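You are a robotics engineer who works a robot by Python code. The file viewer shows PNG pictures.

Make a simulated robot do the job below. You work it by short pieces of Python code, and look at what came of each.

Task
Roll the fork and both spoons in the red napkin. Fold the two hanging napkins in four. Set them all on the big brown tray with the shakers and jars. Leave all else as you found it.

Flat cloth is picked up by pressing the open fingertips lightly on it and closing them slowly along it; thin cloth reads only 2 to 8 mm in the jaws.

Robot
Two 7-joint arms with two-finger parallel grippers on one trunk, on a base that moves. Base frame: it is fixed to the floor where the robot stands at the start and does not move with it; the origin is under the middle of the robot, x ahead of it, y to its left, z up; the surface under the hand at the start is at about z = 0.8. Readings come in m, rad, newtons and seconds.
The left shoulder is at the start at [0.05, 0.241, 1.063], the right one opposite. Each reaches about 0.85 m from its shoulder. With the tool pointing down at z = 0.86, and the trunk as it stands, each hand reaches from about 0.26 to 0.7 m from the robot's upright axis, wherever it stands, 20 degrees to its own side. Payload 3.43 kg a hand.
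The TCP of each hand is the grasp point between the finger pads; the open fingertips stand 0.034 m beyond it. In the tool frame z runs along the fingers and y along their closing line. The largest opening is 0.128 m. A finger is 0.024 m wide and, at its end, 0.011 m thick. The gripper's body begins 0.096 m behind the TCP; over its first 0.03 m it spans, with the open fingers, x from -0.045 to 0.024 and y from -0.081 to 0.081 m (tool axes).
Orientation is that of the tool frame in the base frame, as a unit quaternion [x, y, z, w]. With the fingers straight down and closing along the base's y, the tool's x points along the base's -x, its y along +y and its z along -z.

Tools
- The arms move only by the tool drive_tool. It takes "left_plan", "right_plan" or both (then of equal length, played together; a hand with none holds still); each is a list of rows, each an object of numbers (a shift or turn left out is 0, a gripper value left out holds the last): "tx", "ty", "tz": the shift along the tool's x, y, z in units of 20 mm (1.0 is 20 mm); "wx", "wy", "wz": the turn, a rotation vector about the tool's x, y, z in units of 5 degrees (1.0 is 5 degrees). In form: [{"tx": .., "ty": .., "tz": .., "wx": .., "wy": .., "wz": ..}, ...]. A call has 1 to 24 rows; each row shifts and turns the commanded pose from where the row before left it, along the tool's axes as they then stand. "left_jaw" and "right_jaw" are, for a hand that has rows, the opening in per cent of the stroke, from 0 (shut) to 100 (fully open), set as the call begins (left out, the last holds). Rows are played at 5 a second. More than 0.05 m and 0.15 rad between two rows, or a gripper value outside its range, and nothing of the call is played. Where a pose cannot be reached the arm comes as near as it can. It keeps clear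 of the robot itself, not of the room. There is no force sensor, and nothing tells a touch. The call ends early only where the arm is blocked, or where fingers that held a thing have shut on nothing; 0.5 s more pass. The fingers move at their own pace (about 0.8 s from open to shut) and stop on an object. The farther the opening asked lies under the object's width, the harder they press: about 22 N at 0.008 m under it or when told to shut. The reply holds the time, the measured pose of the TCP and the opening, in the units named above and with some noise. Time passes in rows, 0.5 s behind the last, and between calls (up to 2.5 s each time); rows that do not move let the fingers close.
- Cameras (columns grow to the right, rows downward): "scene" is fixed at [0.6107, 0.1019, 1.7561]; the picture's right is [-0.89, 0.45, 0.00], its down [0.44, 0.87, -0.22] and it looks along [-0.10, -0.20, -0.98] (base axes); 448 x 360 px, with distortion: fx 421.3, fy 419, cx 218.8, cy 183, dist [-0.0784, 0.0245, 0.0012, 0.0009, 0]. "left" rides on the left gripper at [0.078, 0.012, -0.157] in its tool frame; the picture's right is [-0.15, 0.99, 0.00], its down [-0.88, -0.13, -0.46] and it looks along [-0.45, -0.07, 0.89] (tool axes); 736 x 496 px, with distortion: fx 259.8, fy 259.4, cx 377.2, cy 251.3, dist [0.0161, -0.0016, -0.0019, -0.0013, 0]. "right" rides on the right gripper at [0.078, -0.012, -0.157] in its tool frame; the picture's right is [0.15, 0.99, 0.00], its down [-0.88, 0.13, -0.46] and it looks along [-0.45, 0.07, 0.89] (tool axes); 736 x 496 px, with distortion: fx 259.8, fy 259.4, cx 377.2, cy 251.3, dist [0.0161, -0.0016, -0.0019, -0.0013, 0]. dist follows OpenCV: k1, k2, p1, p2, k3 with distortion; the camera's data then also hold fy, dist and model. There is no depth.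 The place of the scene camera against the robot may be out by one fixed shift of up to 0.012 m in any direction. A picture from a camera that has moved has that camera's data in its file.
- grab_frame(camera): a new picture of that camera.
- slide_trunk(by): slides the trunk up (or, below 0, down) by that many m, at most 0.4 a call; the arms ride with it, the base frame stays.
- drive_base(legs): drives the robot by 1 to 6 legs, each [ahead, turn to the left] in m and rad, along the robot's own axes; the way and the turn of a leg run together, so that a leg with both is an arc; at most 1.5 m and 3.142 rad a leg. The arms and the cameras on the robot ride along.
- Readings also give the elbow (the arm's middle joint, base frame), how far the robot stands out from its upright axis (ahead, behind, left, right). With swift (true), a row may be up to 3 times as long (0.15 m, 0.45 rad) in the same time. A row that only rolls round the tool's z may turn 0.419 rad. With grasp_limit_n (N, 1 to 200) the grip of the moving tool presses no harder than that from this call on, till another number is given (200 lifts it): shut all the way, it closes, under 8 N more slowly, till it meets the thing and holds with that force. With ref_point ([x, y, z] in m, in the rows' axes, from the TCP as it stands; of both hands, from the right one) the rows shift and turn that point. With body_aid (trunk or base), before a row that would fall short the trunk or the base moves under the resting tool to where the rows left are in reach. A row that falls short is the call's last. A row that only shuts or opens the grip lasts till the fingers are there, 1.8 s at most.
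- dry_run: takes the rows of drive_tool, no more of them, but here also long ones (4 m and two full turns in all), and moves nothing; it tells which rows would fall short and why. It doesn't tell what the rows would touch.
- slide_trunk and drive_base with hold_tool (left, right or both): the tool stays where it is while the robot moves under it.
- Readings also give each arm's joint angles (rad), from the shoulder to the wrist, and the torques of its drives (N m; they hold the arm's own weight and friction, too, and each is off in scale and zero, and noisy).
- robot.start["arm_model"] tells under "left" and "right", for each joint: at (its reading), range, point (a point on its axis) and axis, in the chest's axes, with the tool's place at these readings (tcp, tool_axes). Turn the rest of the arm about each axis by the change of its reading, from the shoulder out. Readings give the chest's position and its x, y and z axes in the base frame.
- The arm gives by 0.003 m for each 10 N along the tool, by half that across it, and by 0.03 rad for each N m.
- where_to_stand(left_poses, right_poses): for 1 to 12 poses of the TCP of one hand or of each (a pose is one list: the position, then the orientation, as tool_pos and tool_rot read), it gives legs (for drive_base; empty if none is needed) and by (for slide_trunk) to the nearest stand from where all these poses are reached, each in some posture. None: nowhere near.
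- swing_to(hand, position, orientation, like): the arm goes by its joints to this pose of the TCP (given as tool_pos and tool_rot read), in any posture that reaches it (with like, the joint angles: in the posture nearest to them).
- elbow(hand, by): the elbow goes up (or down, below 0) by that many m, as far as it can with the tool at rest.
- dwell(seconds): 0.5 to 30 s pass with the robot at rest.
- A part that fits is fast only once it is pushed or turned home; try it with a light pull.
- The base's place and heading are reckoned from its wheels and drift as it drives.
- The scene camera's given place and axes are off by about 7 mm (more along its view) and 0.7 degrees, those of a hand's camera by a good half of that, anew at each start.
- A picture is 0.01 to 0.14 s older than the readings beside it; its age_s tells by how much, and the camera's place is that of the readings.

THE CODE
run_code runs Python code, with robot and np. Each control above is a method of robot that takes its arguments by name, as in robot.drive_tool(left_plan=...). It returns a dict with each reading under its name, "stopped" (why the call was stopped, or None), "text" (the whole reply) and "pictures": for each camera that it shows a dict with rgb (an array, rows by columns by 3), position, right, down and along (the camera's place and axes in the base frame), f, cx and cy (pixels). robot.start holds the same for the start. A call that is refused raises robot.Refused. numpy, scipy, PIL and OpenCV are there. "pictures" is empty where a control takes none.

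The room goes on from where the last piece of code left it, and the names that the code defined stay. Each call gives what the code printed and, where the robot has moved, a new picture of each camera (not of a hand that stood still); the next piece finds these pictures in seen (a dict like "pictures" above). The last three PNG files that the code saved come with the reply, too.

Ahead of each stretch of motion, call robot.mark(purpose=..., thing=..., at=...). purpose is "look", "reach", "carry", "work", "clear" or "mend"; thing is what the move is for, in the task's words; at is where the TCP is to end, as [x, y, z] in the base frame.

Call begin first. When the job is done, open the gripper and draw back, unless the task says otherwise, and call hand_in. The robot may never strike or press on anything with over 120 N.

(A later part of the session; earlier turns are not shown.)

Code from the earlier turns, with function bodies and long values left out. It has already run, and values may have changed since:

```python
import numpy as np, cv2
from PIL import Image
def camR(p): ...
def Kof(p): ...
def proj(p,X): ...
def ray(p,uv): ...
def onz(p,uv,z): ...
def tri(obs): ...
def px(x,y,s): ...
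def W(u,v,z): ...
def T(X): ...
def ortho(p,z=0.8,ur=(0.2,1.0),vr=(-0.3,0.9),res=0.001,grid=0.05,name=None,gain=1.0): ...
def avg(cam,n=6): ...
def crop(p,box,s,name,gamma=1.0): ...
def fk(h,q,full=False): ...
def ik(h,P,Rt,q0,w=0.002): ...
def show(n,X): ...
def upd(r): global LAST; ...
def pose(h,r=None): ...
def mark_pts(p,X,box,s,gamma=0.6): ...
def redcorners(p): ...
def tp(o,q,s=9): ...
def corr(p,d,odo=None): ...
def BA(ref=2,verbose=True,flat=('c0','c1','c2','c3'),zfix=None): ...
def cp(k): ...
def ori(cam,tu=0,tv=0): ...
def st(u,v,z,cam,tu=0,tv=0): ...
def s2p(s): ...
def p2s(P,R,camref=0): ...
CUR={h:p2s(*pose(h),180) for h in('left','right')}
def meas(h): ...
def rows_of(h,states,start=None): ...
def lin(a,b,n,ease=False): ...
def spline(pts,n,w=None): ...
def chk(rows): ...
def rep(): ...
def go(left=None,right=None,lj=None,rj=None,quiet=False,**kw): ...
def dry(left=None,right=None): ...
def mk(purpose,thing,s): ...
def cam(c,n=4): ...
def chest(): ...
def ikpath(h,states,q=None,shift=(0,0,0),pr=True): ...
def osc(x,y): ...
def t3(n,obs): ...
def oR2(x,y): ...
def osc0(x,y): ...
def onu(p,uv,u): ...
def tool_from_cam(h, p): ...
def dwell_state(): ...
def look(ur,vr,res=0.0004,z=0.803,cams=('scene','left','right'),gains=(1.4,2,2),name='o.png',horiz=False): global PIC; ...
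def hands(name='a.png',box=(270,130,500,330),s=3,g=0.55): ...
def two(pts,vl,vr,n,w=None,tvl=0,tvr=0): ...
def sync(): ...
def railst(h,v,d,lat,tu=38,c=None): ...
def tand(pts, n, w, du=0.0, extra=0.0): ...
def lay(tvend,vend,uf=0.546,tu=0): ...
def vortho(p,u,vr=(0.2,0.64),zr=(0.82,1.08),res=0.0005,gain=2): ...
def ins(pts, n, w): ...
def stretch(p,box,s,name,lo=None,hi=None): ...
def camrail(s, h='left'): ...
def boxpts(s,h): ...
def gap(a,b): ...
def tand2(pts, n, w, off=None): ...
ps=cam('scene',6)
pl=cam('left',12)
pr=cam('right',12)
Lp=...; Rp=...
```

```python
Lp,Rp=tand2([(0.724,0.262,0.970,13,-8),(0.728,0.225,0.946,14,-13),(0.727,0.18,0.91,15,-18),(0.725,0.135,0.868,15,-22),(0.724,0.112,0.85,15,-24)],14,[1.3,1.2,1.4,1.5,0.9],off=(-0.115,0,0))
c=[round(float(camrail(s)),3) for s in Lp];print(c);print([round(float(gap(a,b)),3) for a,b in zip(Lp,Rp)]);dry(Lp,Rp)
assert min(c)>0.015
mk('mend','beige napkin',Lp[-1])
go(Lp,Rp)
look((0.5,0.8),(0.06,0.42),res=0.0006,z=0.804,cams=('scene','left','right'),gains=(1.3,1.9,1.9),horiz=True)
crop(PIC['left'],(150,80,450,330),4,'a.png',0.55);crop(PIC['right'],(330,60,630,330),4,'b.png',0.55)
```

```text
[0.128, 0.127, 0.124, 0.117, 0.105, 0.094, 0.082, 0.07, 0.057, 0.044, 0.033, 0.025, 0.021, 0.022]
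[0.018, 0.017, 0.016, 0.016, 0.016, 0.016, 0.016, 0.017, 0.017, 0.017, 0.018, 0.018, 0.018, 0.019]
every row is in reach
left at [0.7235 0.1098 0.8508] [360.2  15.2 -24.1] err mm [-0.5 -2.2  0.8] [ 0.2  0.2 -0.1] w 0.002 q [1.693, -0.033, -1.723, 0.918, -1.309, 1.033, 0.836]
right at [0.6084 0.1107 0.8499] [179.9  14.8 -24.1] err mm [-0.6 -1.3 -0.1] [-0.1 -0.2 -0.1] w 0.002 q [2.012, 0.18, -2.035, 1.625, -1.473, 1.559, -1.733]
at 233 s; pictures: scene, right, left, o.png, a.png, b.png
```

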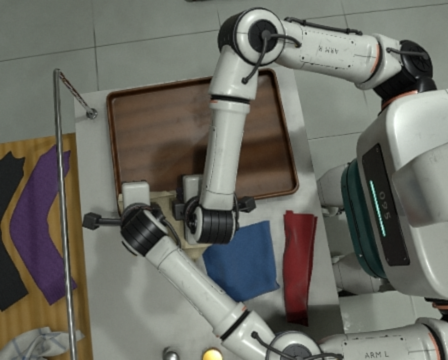

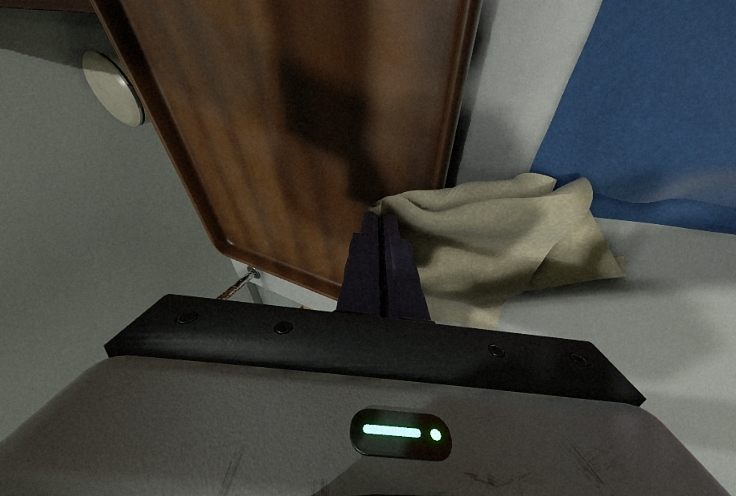

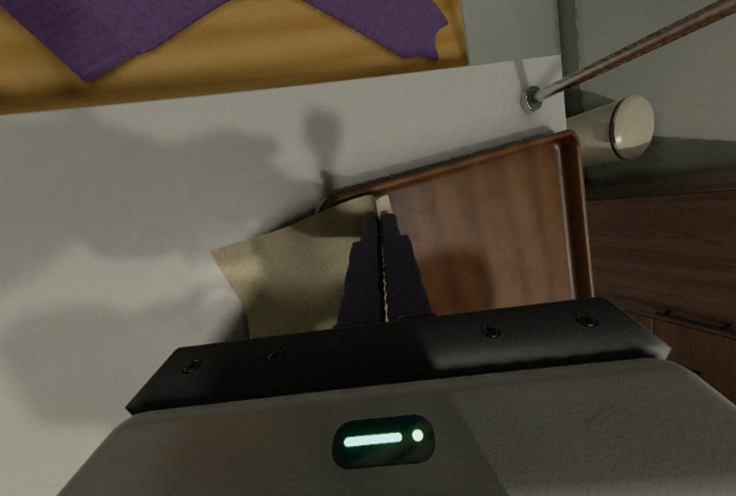

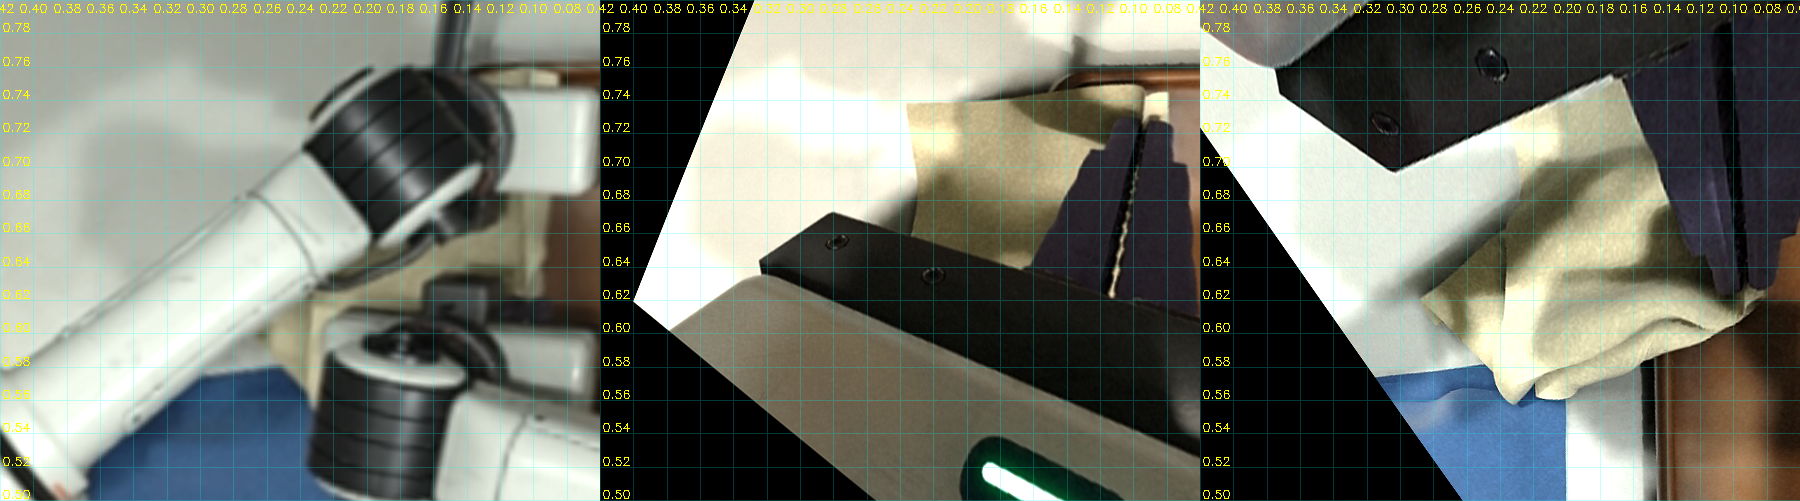

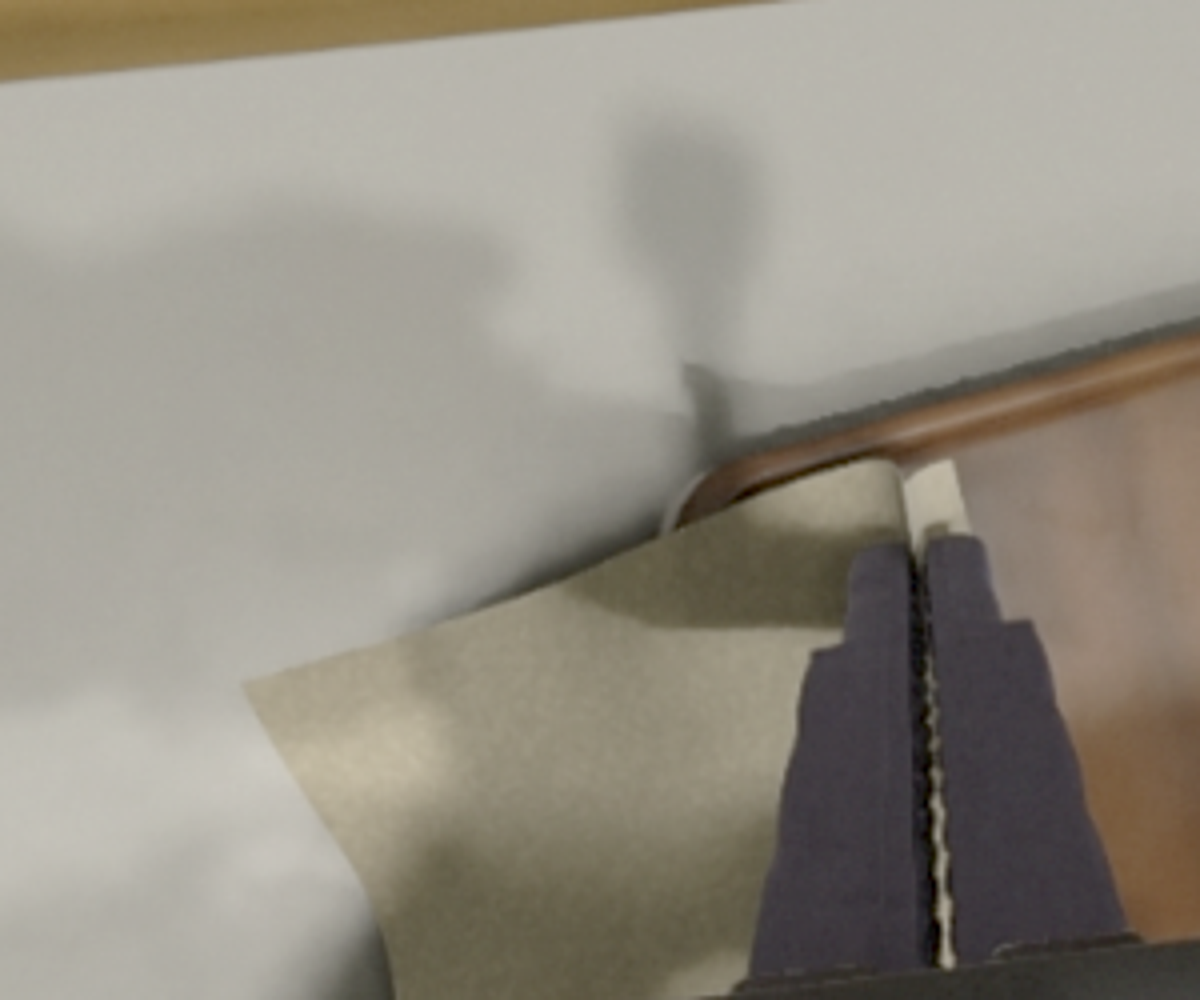

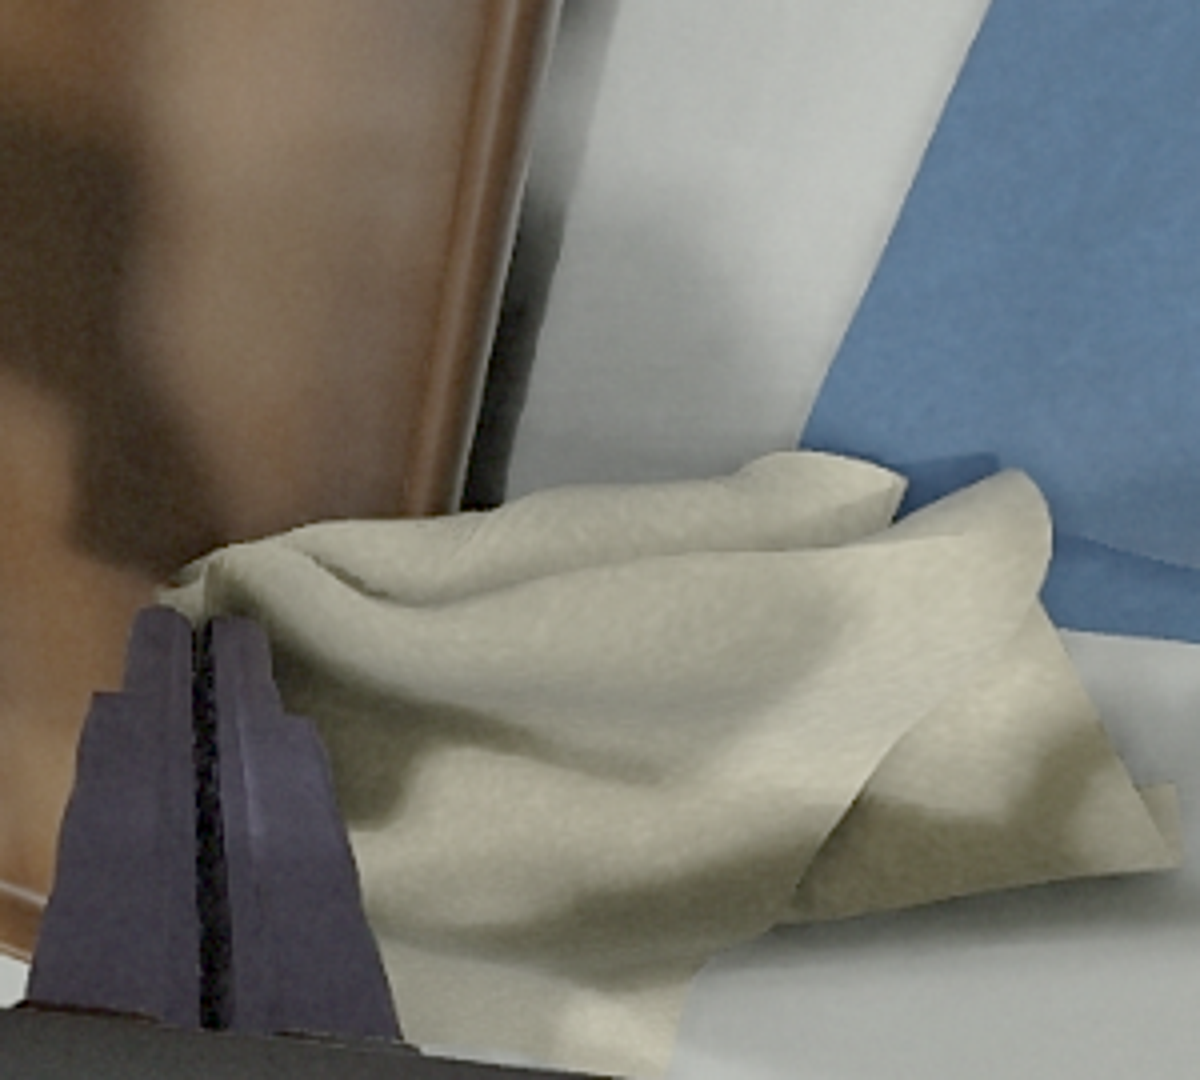

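```python
def railclear(s,h):
    pts=np.array([T(p) for p in boxpts(s,h)]);return float(np.min(np.hypot(pts[:,0]-0.805,pts[:,2]-1.0405))-0.006)
L0,R0=CUR['left'].copy(),CUR['right'].copy()
La=lin(L0,L0+[-0.004,0.008,0.045,0,0,0],3);Ra=lin(R0,R0+[-0.006,0.008,0.045,0,0,0],3)
Lb=spline([La[-1],st(0.705,0.27,0.94,350,12,-18),st(0.64,0.40,0.96,290,8,-14),st(0.60,0.405,0.95,222,4,-12)],20,[1,1.5,1.5])
Rb=spline([Ra[-1],st(0.585,0.10,0.91,180,14,-12),st(0.66,0.16,0.905,180,12,-2),st(0.712,0.21,0.85,180,9,0)],20,[1,1.5,1.5])
print([round(float(gap(a,b)),3) for a,b in zip(La+Lb,Ra+Rb)]);print([round(railclear(s,'left'),3) for s in La+Lb],min(railclear(s,'right') for s in Rb))
dry(La+Lb,Ra+Rb)
print(max(np.radians(5)*np.linalg.norm([r.get(k,0) for k in('wx','wy','wz')]) for r in rows_of('left',La+Lb)))
```

```text
[0.019, 0.02, 0.02, 0.032, 0.036, 0.036, 0.031, 0.038, 0.058, 0.075, 0.082, 0.09, 0.106, 0.118, 0.119, 0.117, 0.118, 0.115, 0.118, 0.109, 0.098, 0.091, 0.091]
[0.024, 0.033, 0.044, 0.055, 0.067, 0.074, 0.073, 0.073, 0.073, 0.075, 0.078, 0.083, 0.089, 0.096, 0.103, 0.11, 0.116, 0.115, 0.115, 0.117, 0.12, 0.124, 0.13] 0.07125534501861064
every row is in reach
0.16613697165795402
at 233 s; pictures: scene
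```

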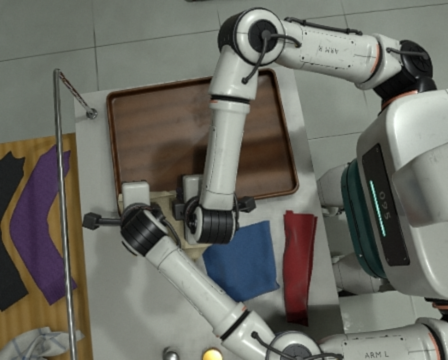

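```python
Lb=spline([La[-1],st(0.705,0.27,0.94,345,12,-18),st(0.64,0.40,0.96,288,8,-14),st(0.60,0.405,0.95,224,4,-12)],22,[1,1.45,1.6])
Rb=spline([Ra[-1],st(0.585,0.10,0.91,180,14,-12),st(0.66,0.16,0.905,180,12,-2),st(0.712,0.21,0.86,180,9,0)],22,[1,1.45,1.6])
print(min(gap(a,b) for a,b in zip(Lb,Rb)))
chk(rows_of('left',La+Lb))
mk('clear','beige napkin',La[-1])
go([L0],[R0],lj=28,rj=28,quiet=True)
go(La,Ra,quiet=True)
mk('mend','beige napkin',Rb[-1])
go(Lb,Rb)
look((0.5,0.8),(0.04,0.36),res=0.0005,z=0.804,cams=('scene','left','right'),gains=(1.3,1.9,1.9),horiz=True)
crop(PIC['left'],(0,0,736,330),2,'a.png',0.55);crop(PIC['right'],(230,0,530,330),4,'b.png',0.55)
```

```text
0.0293868180243874
left at [0.6    0.4033 0.9514] [223.6   4.  -11.9] err mm [ 0.  -1.7  1.4] [-0.4  0.   0.1] w 0.028 q [1.862, 0.735, -1.503, 1.585, -1.26, 1.625, -1.513]
right at [0.7115 0.2092 0.8601] [179.9   8.8   0.2] err mm [-0.5 -0.8  0.1] [-0.1 -0.2  0.2] w 0.028 q [1.827, 0.079, -1.84, 0.983, -1.339, 1.415, -2.239]
at 239 s; pictures: scene, right, left, o.png, a.png, b.png
```

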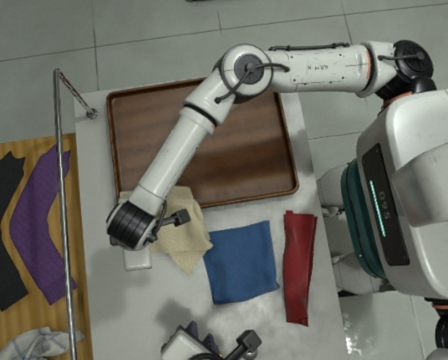

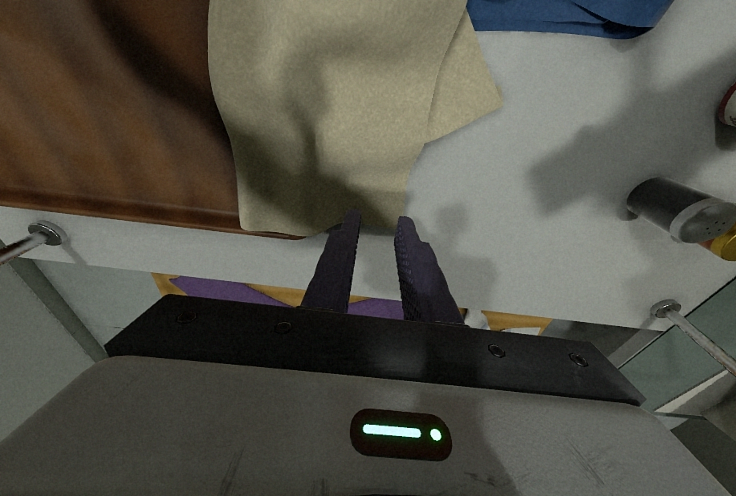

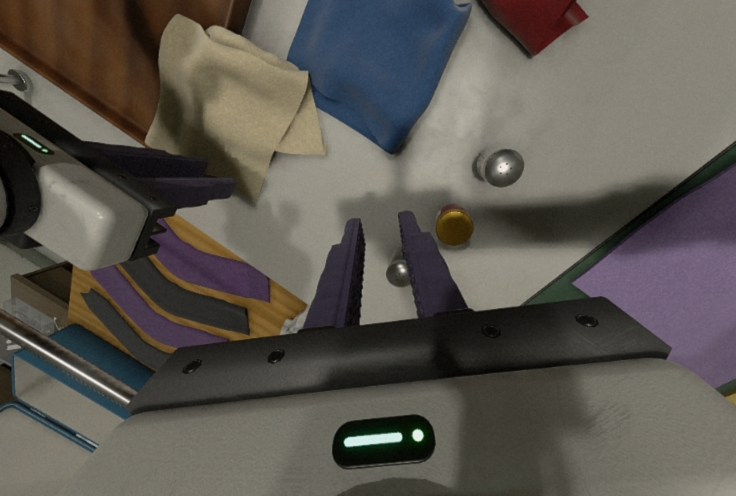

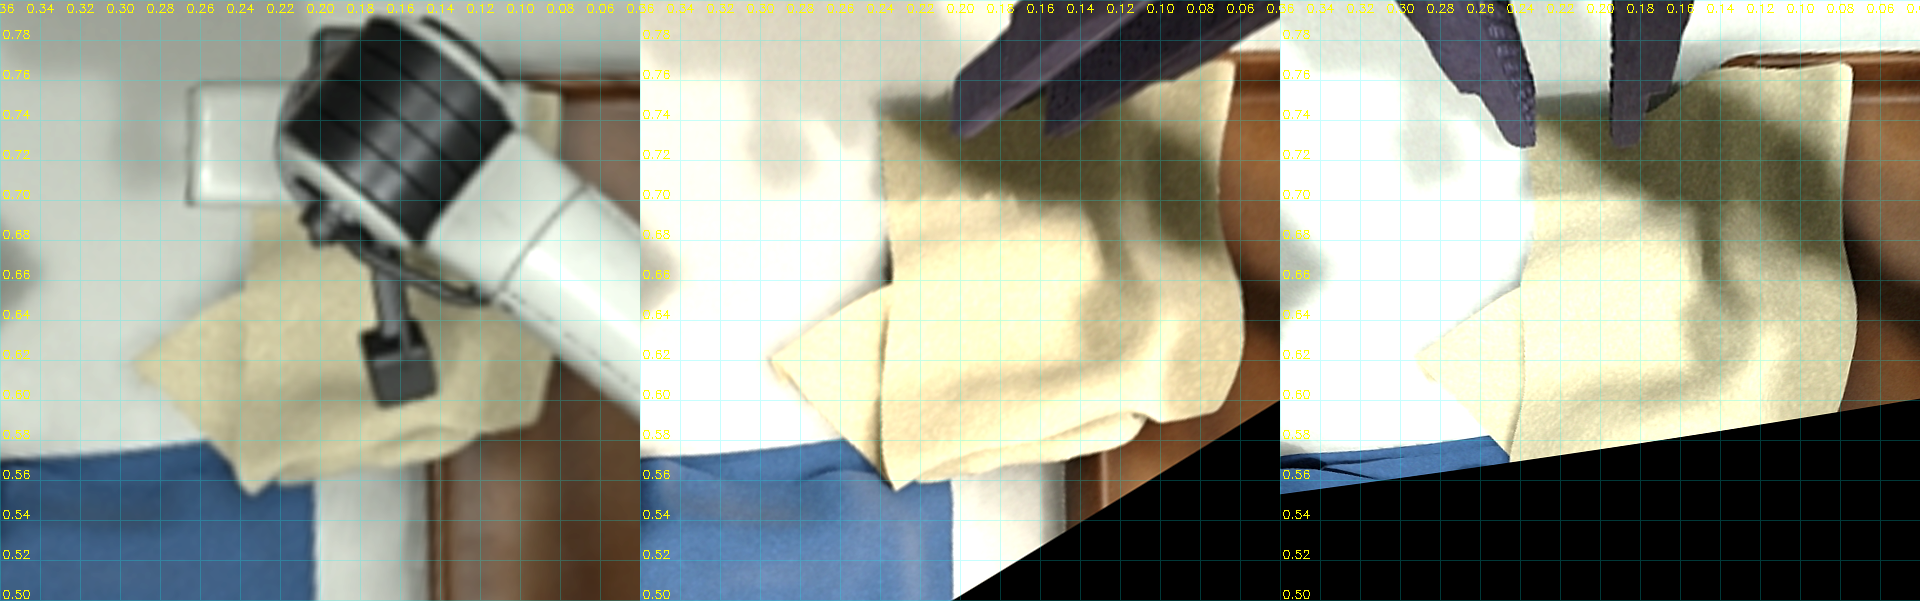

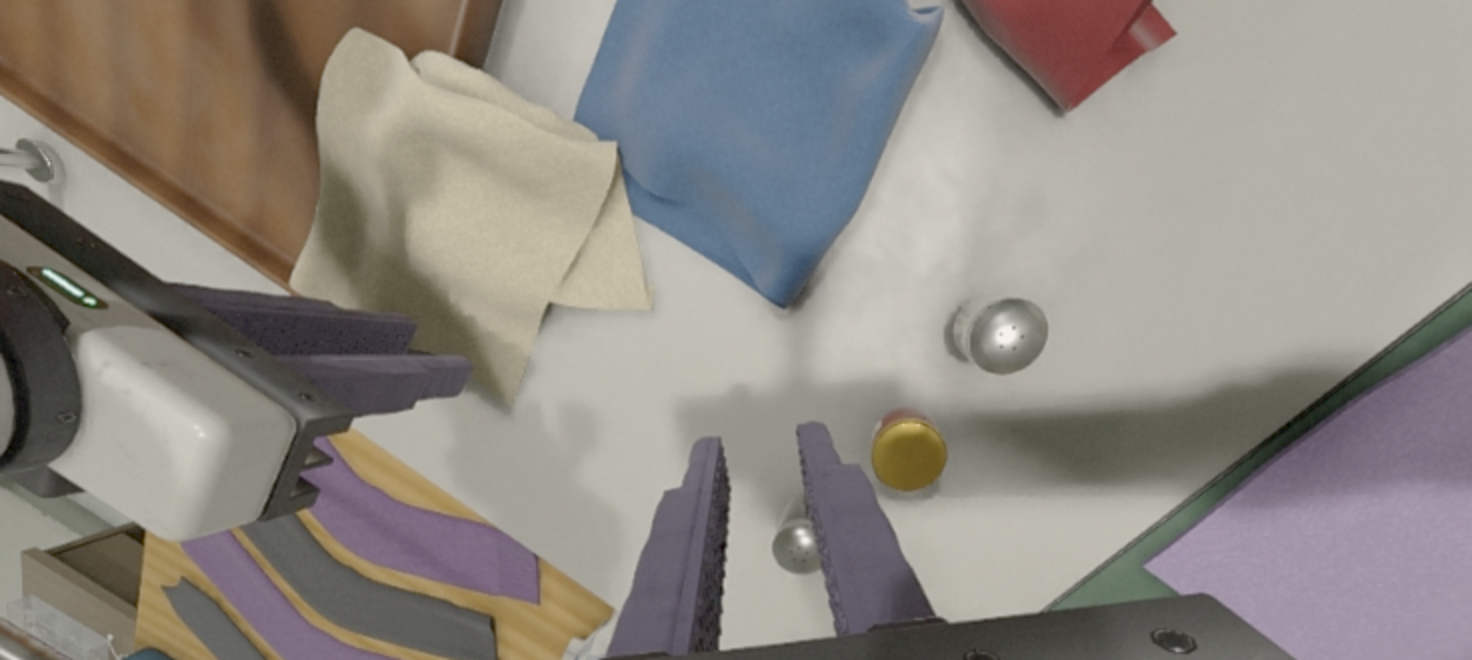

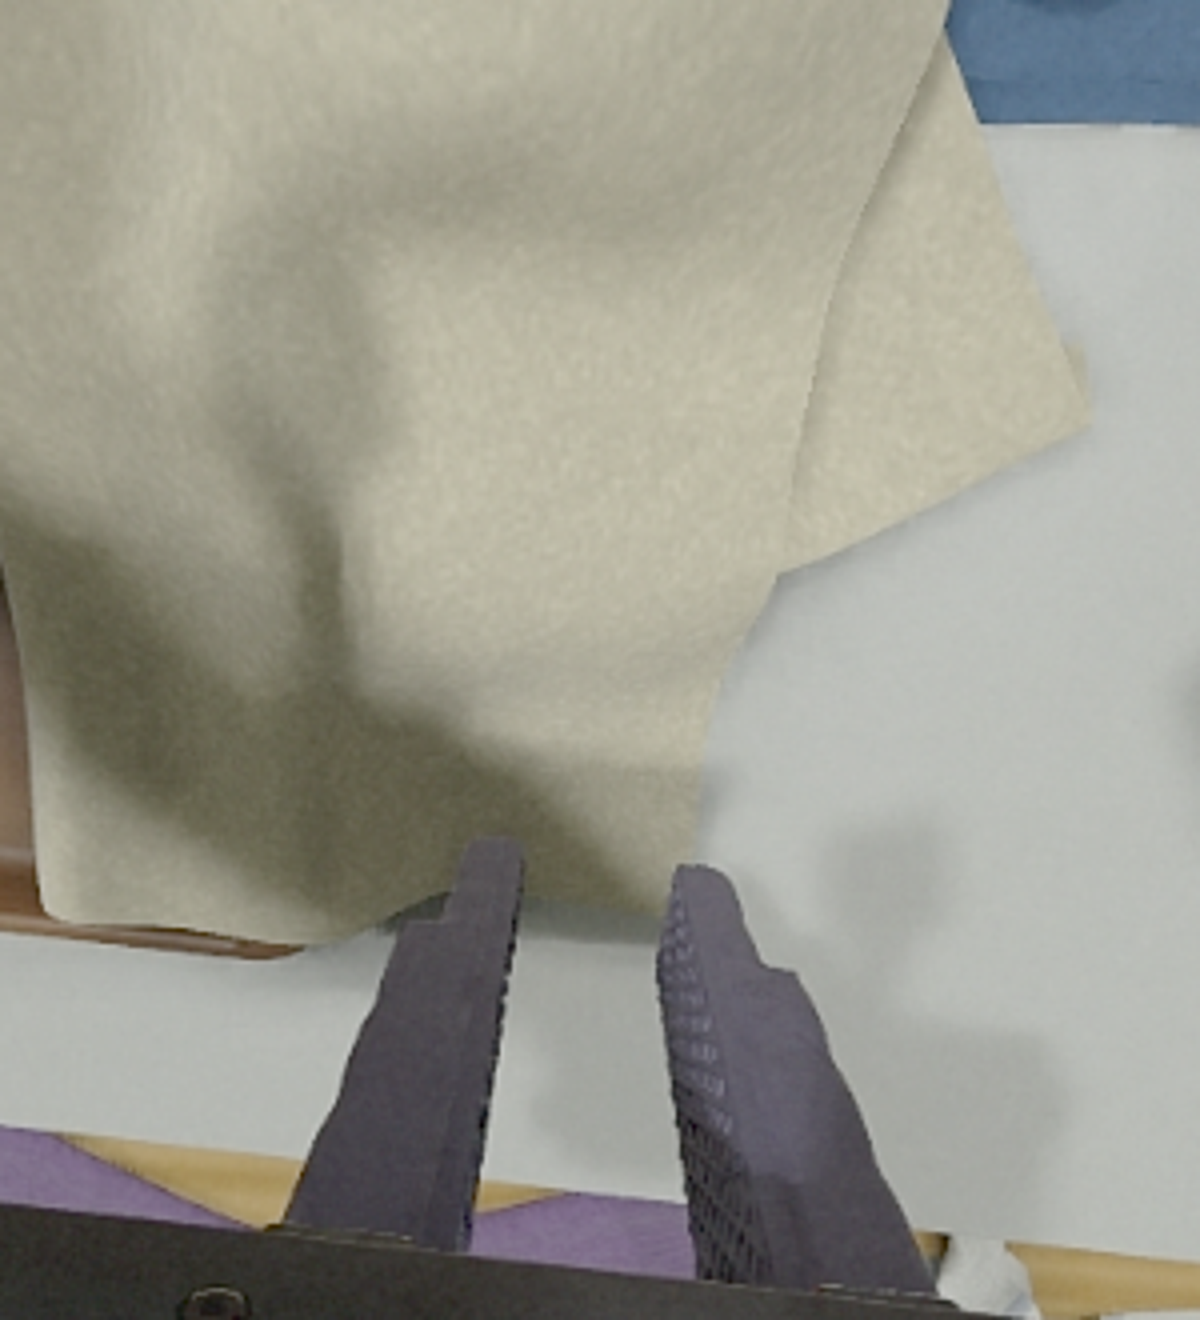

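```python
def flat(u,v,z,cam_,lean=0,roll=0):
    # lean: fingers point away from the camera side; roll>0 lowers the finger on the (cam-90 deg) side
    a=np.radians(cam_-180);b=np.radians(cam_-90)
    return st(u,v,z,cam_,lean*np.cos(a)-roll*np.cos(b),lean*np.sin(a)-roll*np.sin(b))
gR=flat(0.7226,0.211,0.8018,146,5,1.0)
P,R=s2p(gR);print([np.round(T(P+R@np.array([0,y,0.034])),4) for y in(-0.02,0.02)])
Rp=spline([CUR['right'],gR+[-0.002,0,0.022,8,1,0],gR],7,[1.4,1])
print([round(railclear(s,'right'),3) for s in Rp],[round(float(gap(CUR['left'],s)),3) for s in Rp]);dry(right=Rp)
```

```text
[array([0.7114, 0.1945, 0.8021]), array([0.7338, 0.2275, 0.8015])]
[0.054, 0.039, 0.029, 0.026, 0.028, 0.033, 0.039] [0.092, 0.097, 0.095, 0.096, 0.095, 0.094, 0.091]
every row is in reach
at 239 s; pictures: scene
```

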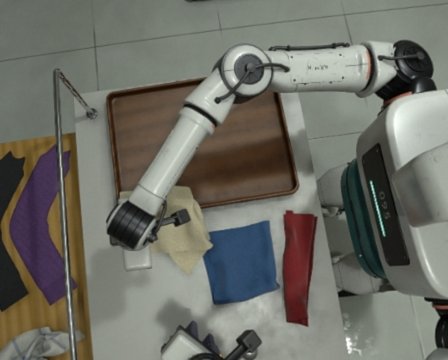

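```python
mk('mend','beige napkin',gR)
go(right=Rp,rj=32)
pl=cam('left',6);pr=cam('right',6)
crop(pr,(280,100,480,300),5,'b.png',0.55);crop(pl,(150,100,350,260),5,'a.png',0.55)
```

```text
left at [0.5999 0.4031 0.9516] [223.7   3.9 -12. ] err mm [-0.1 -1.9  1.6] [-0.3 -0.1 -0. ] w 0.028 q [1.862, 0.733, -1.503, 1.585, -1.26, 1.623, -1.511]
right at [0.7223 0.2105 0.8032] [146.    3.9  -3.5] err mm [-0.3 -0.5  1.4] [0.  0.3 0.1] w 0.032 q [1.693, -0.101, -1.895, 0.634, -1.318, 1.466, -1.813]
at 241 s; pictures: scene, right, b.png, a.png
```

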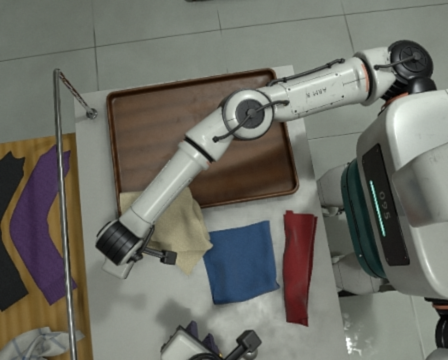

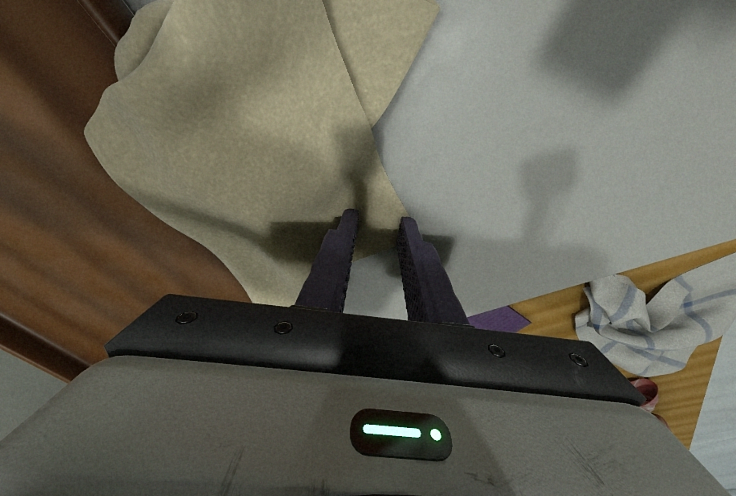

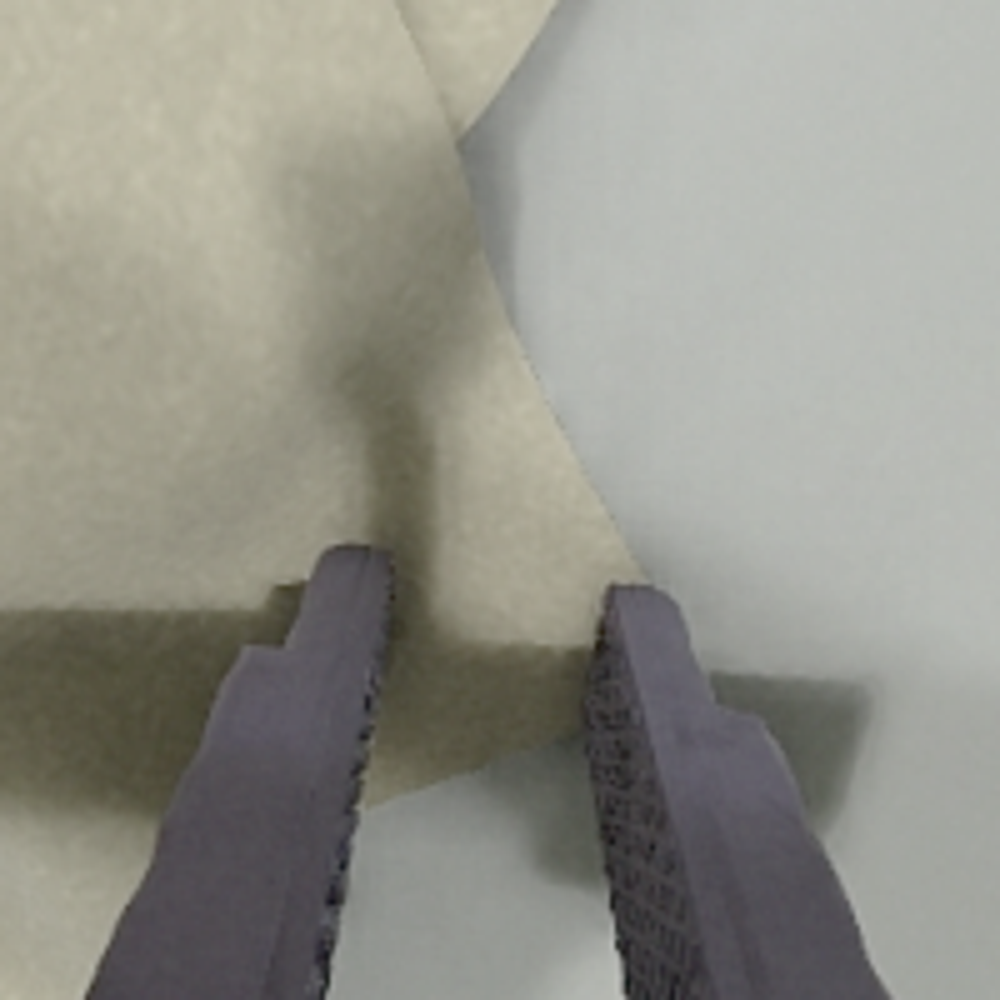

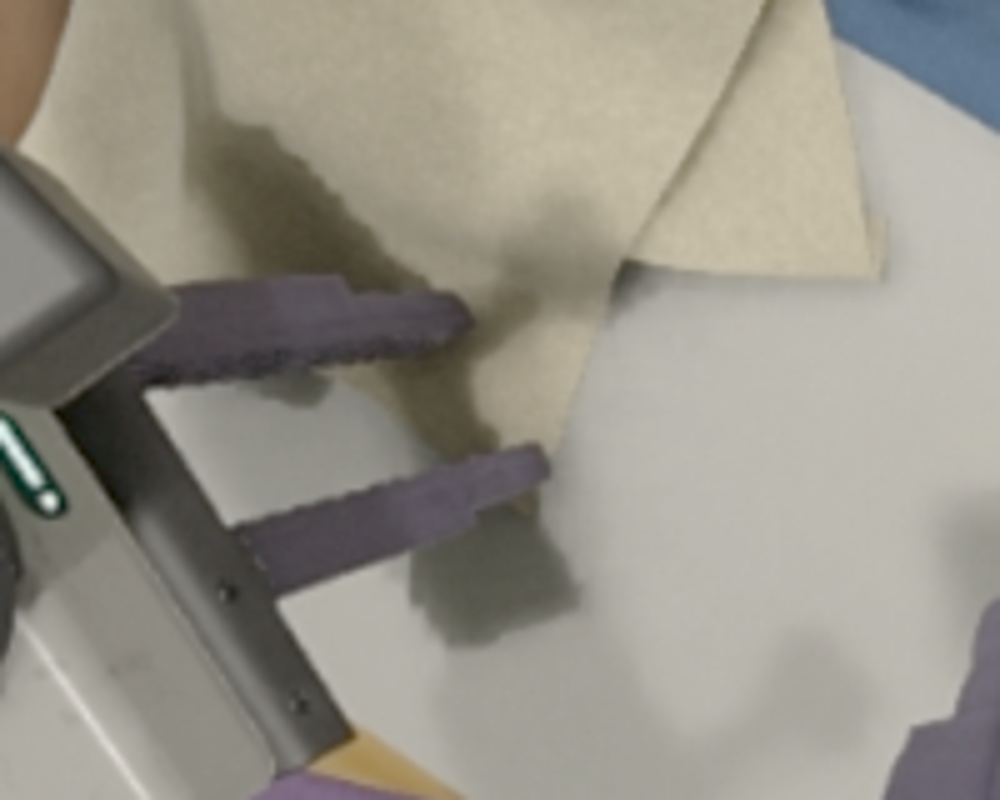

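```python
g2=gR+[0,0,-0.0003,0,0,0]
go(right=[g2]*8,rj=0,grasp_limit_n=7.5)
pl=cam('left',6);pr=cam('right',6)
crop(pr,(280,100,480,300),5,'b.png',0.55);crop(pl,(150,100,350,260),5,'a.png',0.55)
```

```text
left at [0.5999 0.4032 0.9515] [223.7   3.9 -12. ] err mm [-0.1 -1.8  1.5] [-0.3 -0.1 -0. ] w 0.028 q [1.862, 0.733, -1.503, 1.585, -1.26, 1.625, -1.511]
right at [0.722  0.2109 0.8032] [145.9   3.3  -3.6] err mm [-0.6 -0.1  1.7] [-0.1 -0.3  0. ] w 0.0024 q [1.688, -0.113, -1.894, 0.606, -1.314, 1.478, -1.826]
at 245 s; pictures: scene, right, b.png, a.png
```

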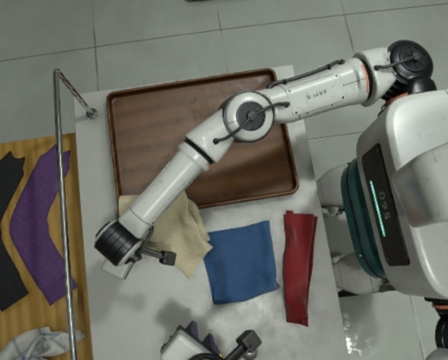

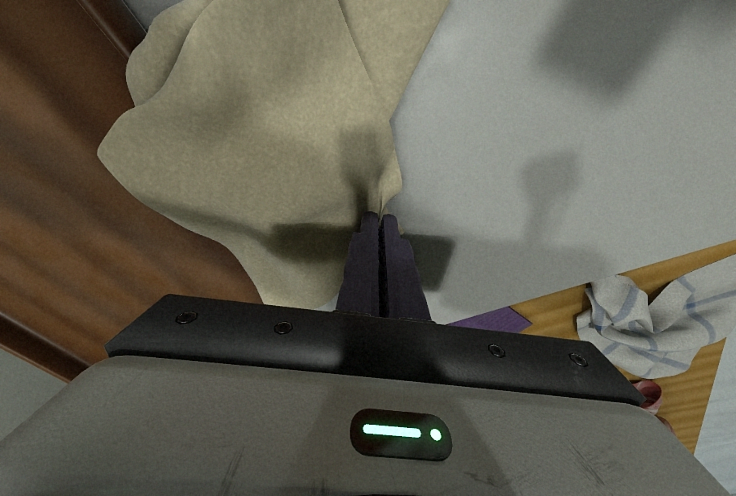

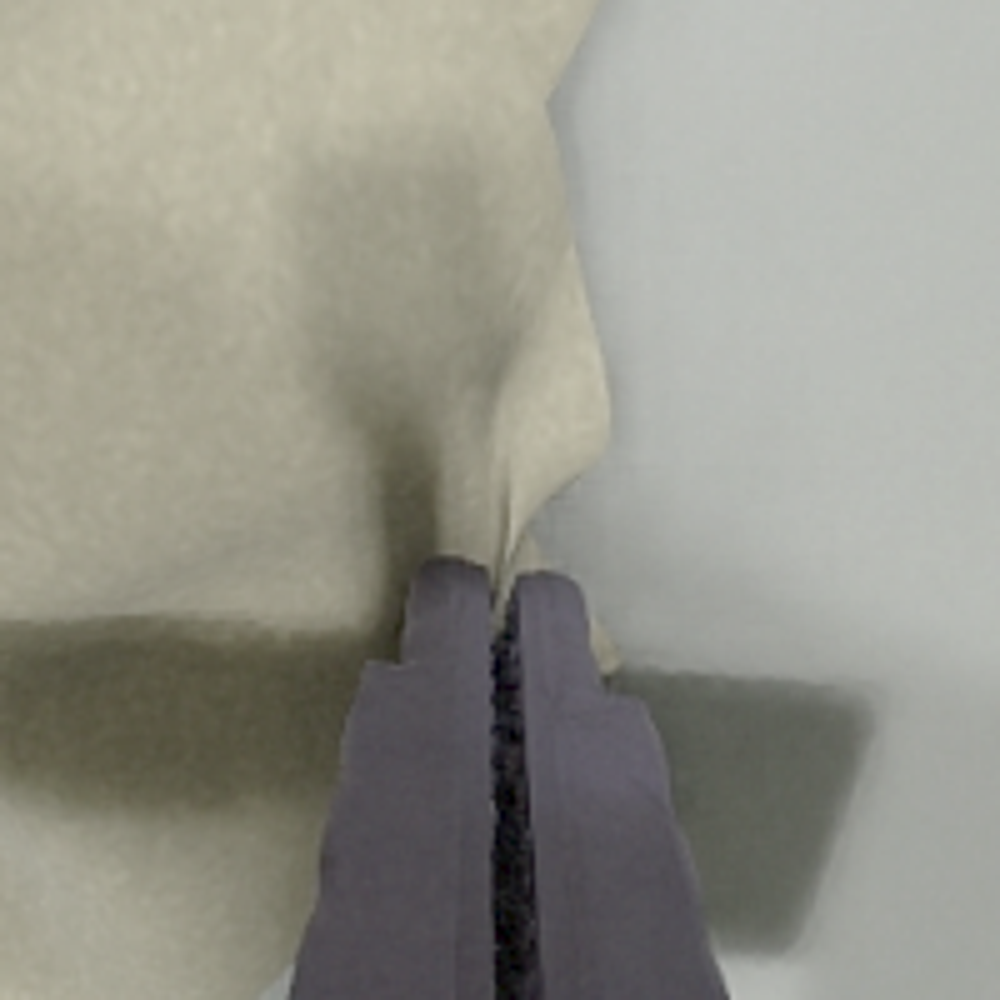

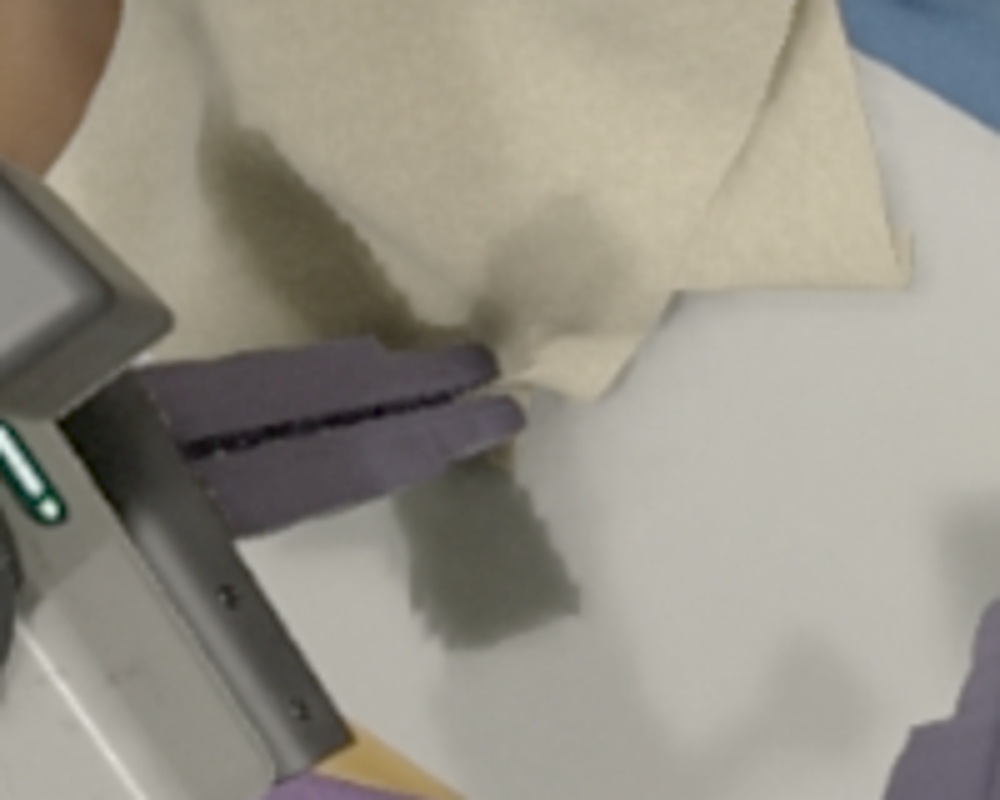

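```python
Rp=spline([CUR['right'],st(0.716,0.203,0.83,144,12,-1),st(0.712,0.155,0.905,136,20,4),st(0.712,0.06,0.935,126,22,10),st(0.712,0.0,0.91,120,22,14)],13,[1,2,2,1.4])
print([round(railclear(s,'right'),3) for s in Rp]);dry(right=Rp)
mk('mend','beige napkin',Rp[-1])
go(right=[CUR['right']]+Rp,rj=0,grasp_limit_n=200)
look((0.5,0.8),(-0.06,0.36),res=0.0006,z=0.804,cams=('scene','left'),gains=(1.3,1.5),horiz=True)
crop(PIC['left'],(60,0,360,250),4,'a.png',0.6)
```

```text
[0.033, 0.041, 0.045, 0.046, 0.046, 0.051, 0.057, 0.063, 0.067, 0.069, 0.066, 0.06, 0.053]
every row is in reach
left at [0.6002 0.4033 0.9513] [223.7   3.9 -12. ] err mm [ 0.2 -1.7  1.3] [-0.3 -0.1 -0. ] w 0.028 q [1.862, 0.735, -1.503, 1.585, -1.26, 1.623, -1.511]
right at [ 0.7115 -0.0001  0.9097] [119.8  21.8  14.1] err mm [-0.5 -0.1 -0.3] [-0.2 -0.2  0.1] w 0.0023 q [1.997, 0.878, -1.901, 1.564, -1.342, 1.131, -1.463]
at 249 s; pictures: scene, right, o.png, a.png
```

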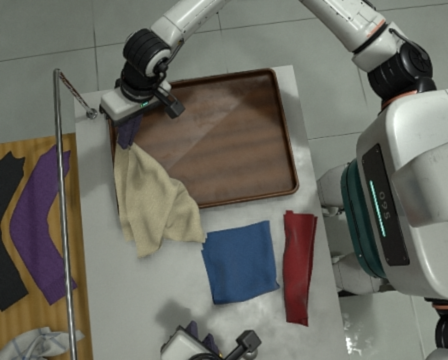

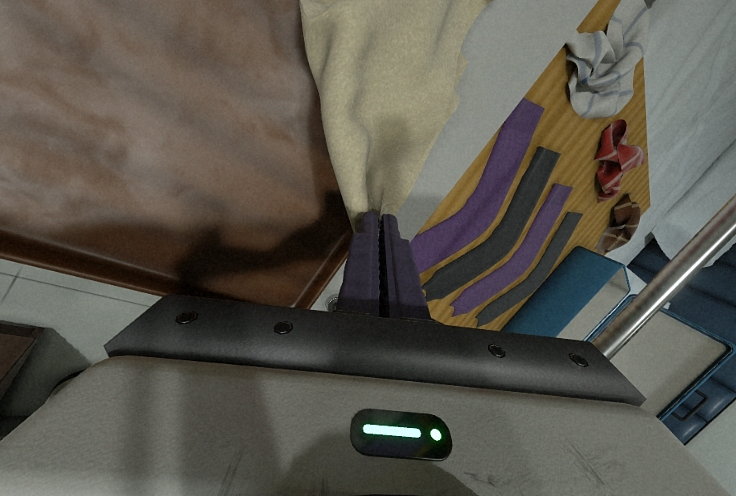

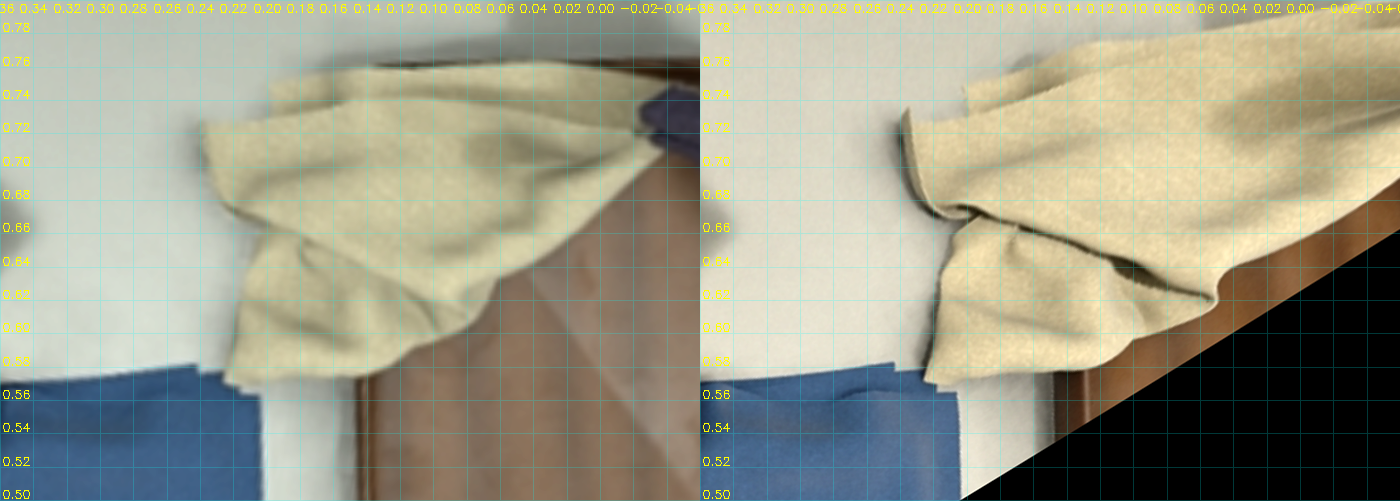

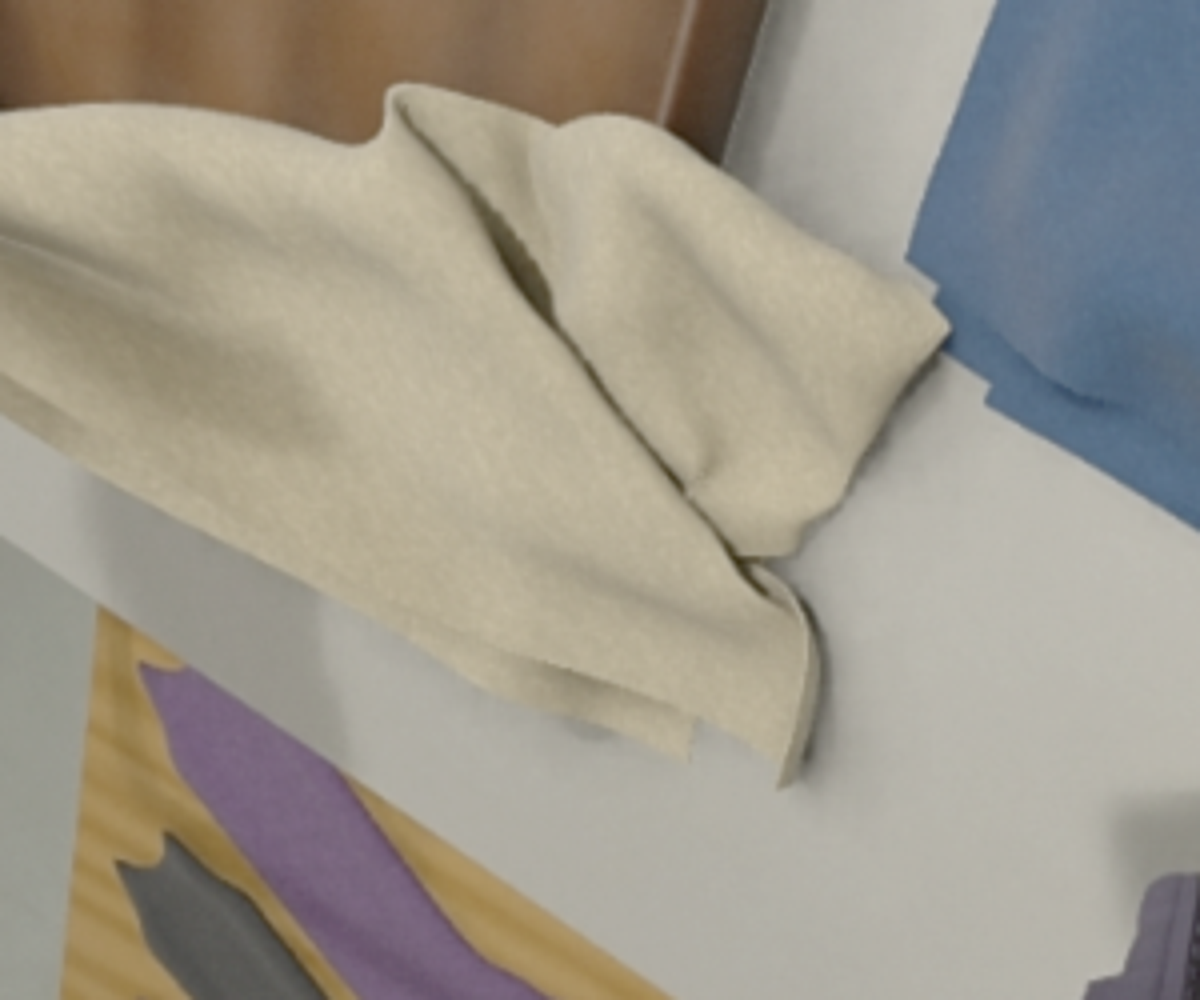

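```python
Lp=spline([CUR['left'],st(0.65,0.30,0.92,200,6,-5),st(0.70,0.228,0.85,184,7,0)],8,[1,1])
print([round(railclear(s,'left'),3) for s in Lp],[round(float(gap(s,CUR['right'])),3) for s in Lp]);dry(left=Lp)
PLo=PIC['left'];PSo=PIC['scene']
mk('mend','beige napkin',st(0.70,0.22,0.803,184,7,0))
go(left=Lp,lj=36)
pl=cam('left',8)
crop(pl,(270,80,470,280),6,'a.png',0.6)
Image.fromarray(np.hstack([ortho(p,z=0.803,ur=(0.64,0.78),vr=(0.14,0.28),res=0.00025,grid=0.01,gain=g) for p,g in((PLo,1.4),(pl,1.5),(PSo,1.2))])).save('o.png')
```

```text
[0.121, 0.113, 0.105, 0.096, 0.087, 0.081, 0.077, 0.072] [0.275, 0.241, 0.212, 0.187, 0.165, 0.146, 0.129, 0.117]
every row is in reach
left at [0.6994 0.2258 0.8508] [183.9   6.8   0.3] err mm [-0.6 -2.2  0.8] [-0.1 -0.2  0.3] w 0.036 q [1.707, -0.049, -1.632, 0.848, -1.52, 1.536, -2.204]
right at [ 0.7112 -0.0003  0.9103] [119.9  21.9  14. ] err mm [-0.8 -0.3  0.3] [-0.1 -0.1  0. ] w 0.0023 q [1.998, 0.878, -1.901, 1.564, -1.342, 1.133, -1.461]
at 251 s; pictures: scene, left, a.png, o.png
```

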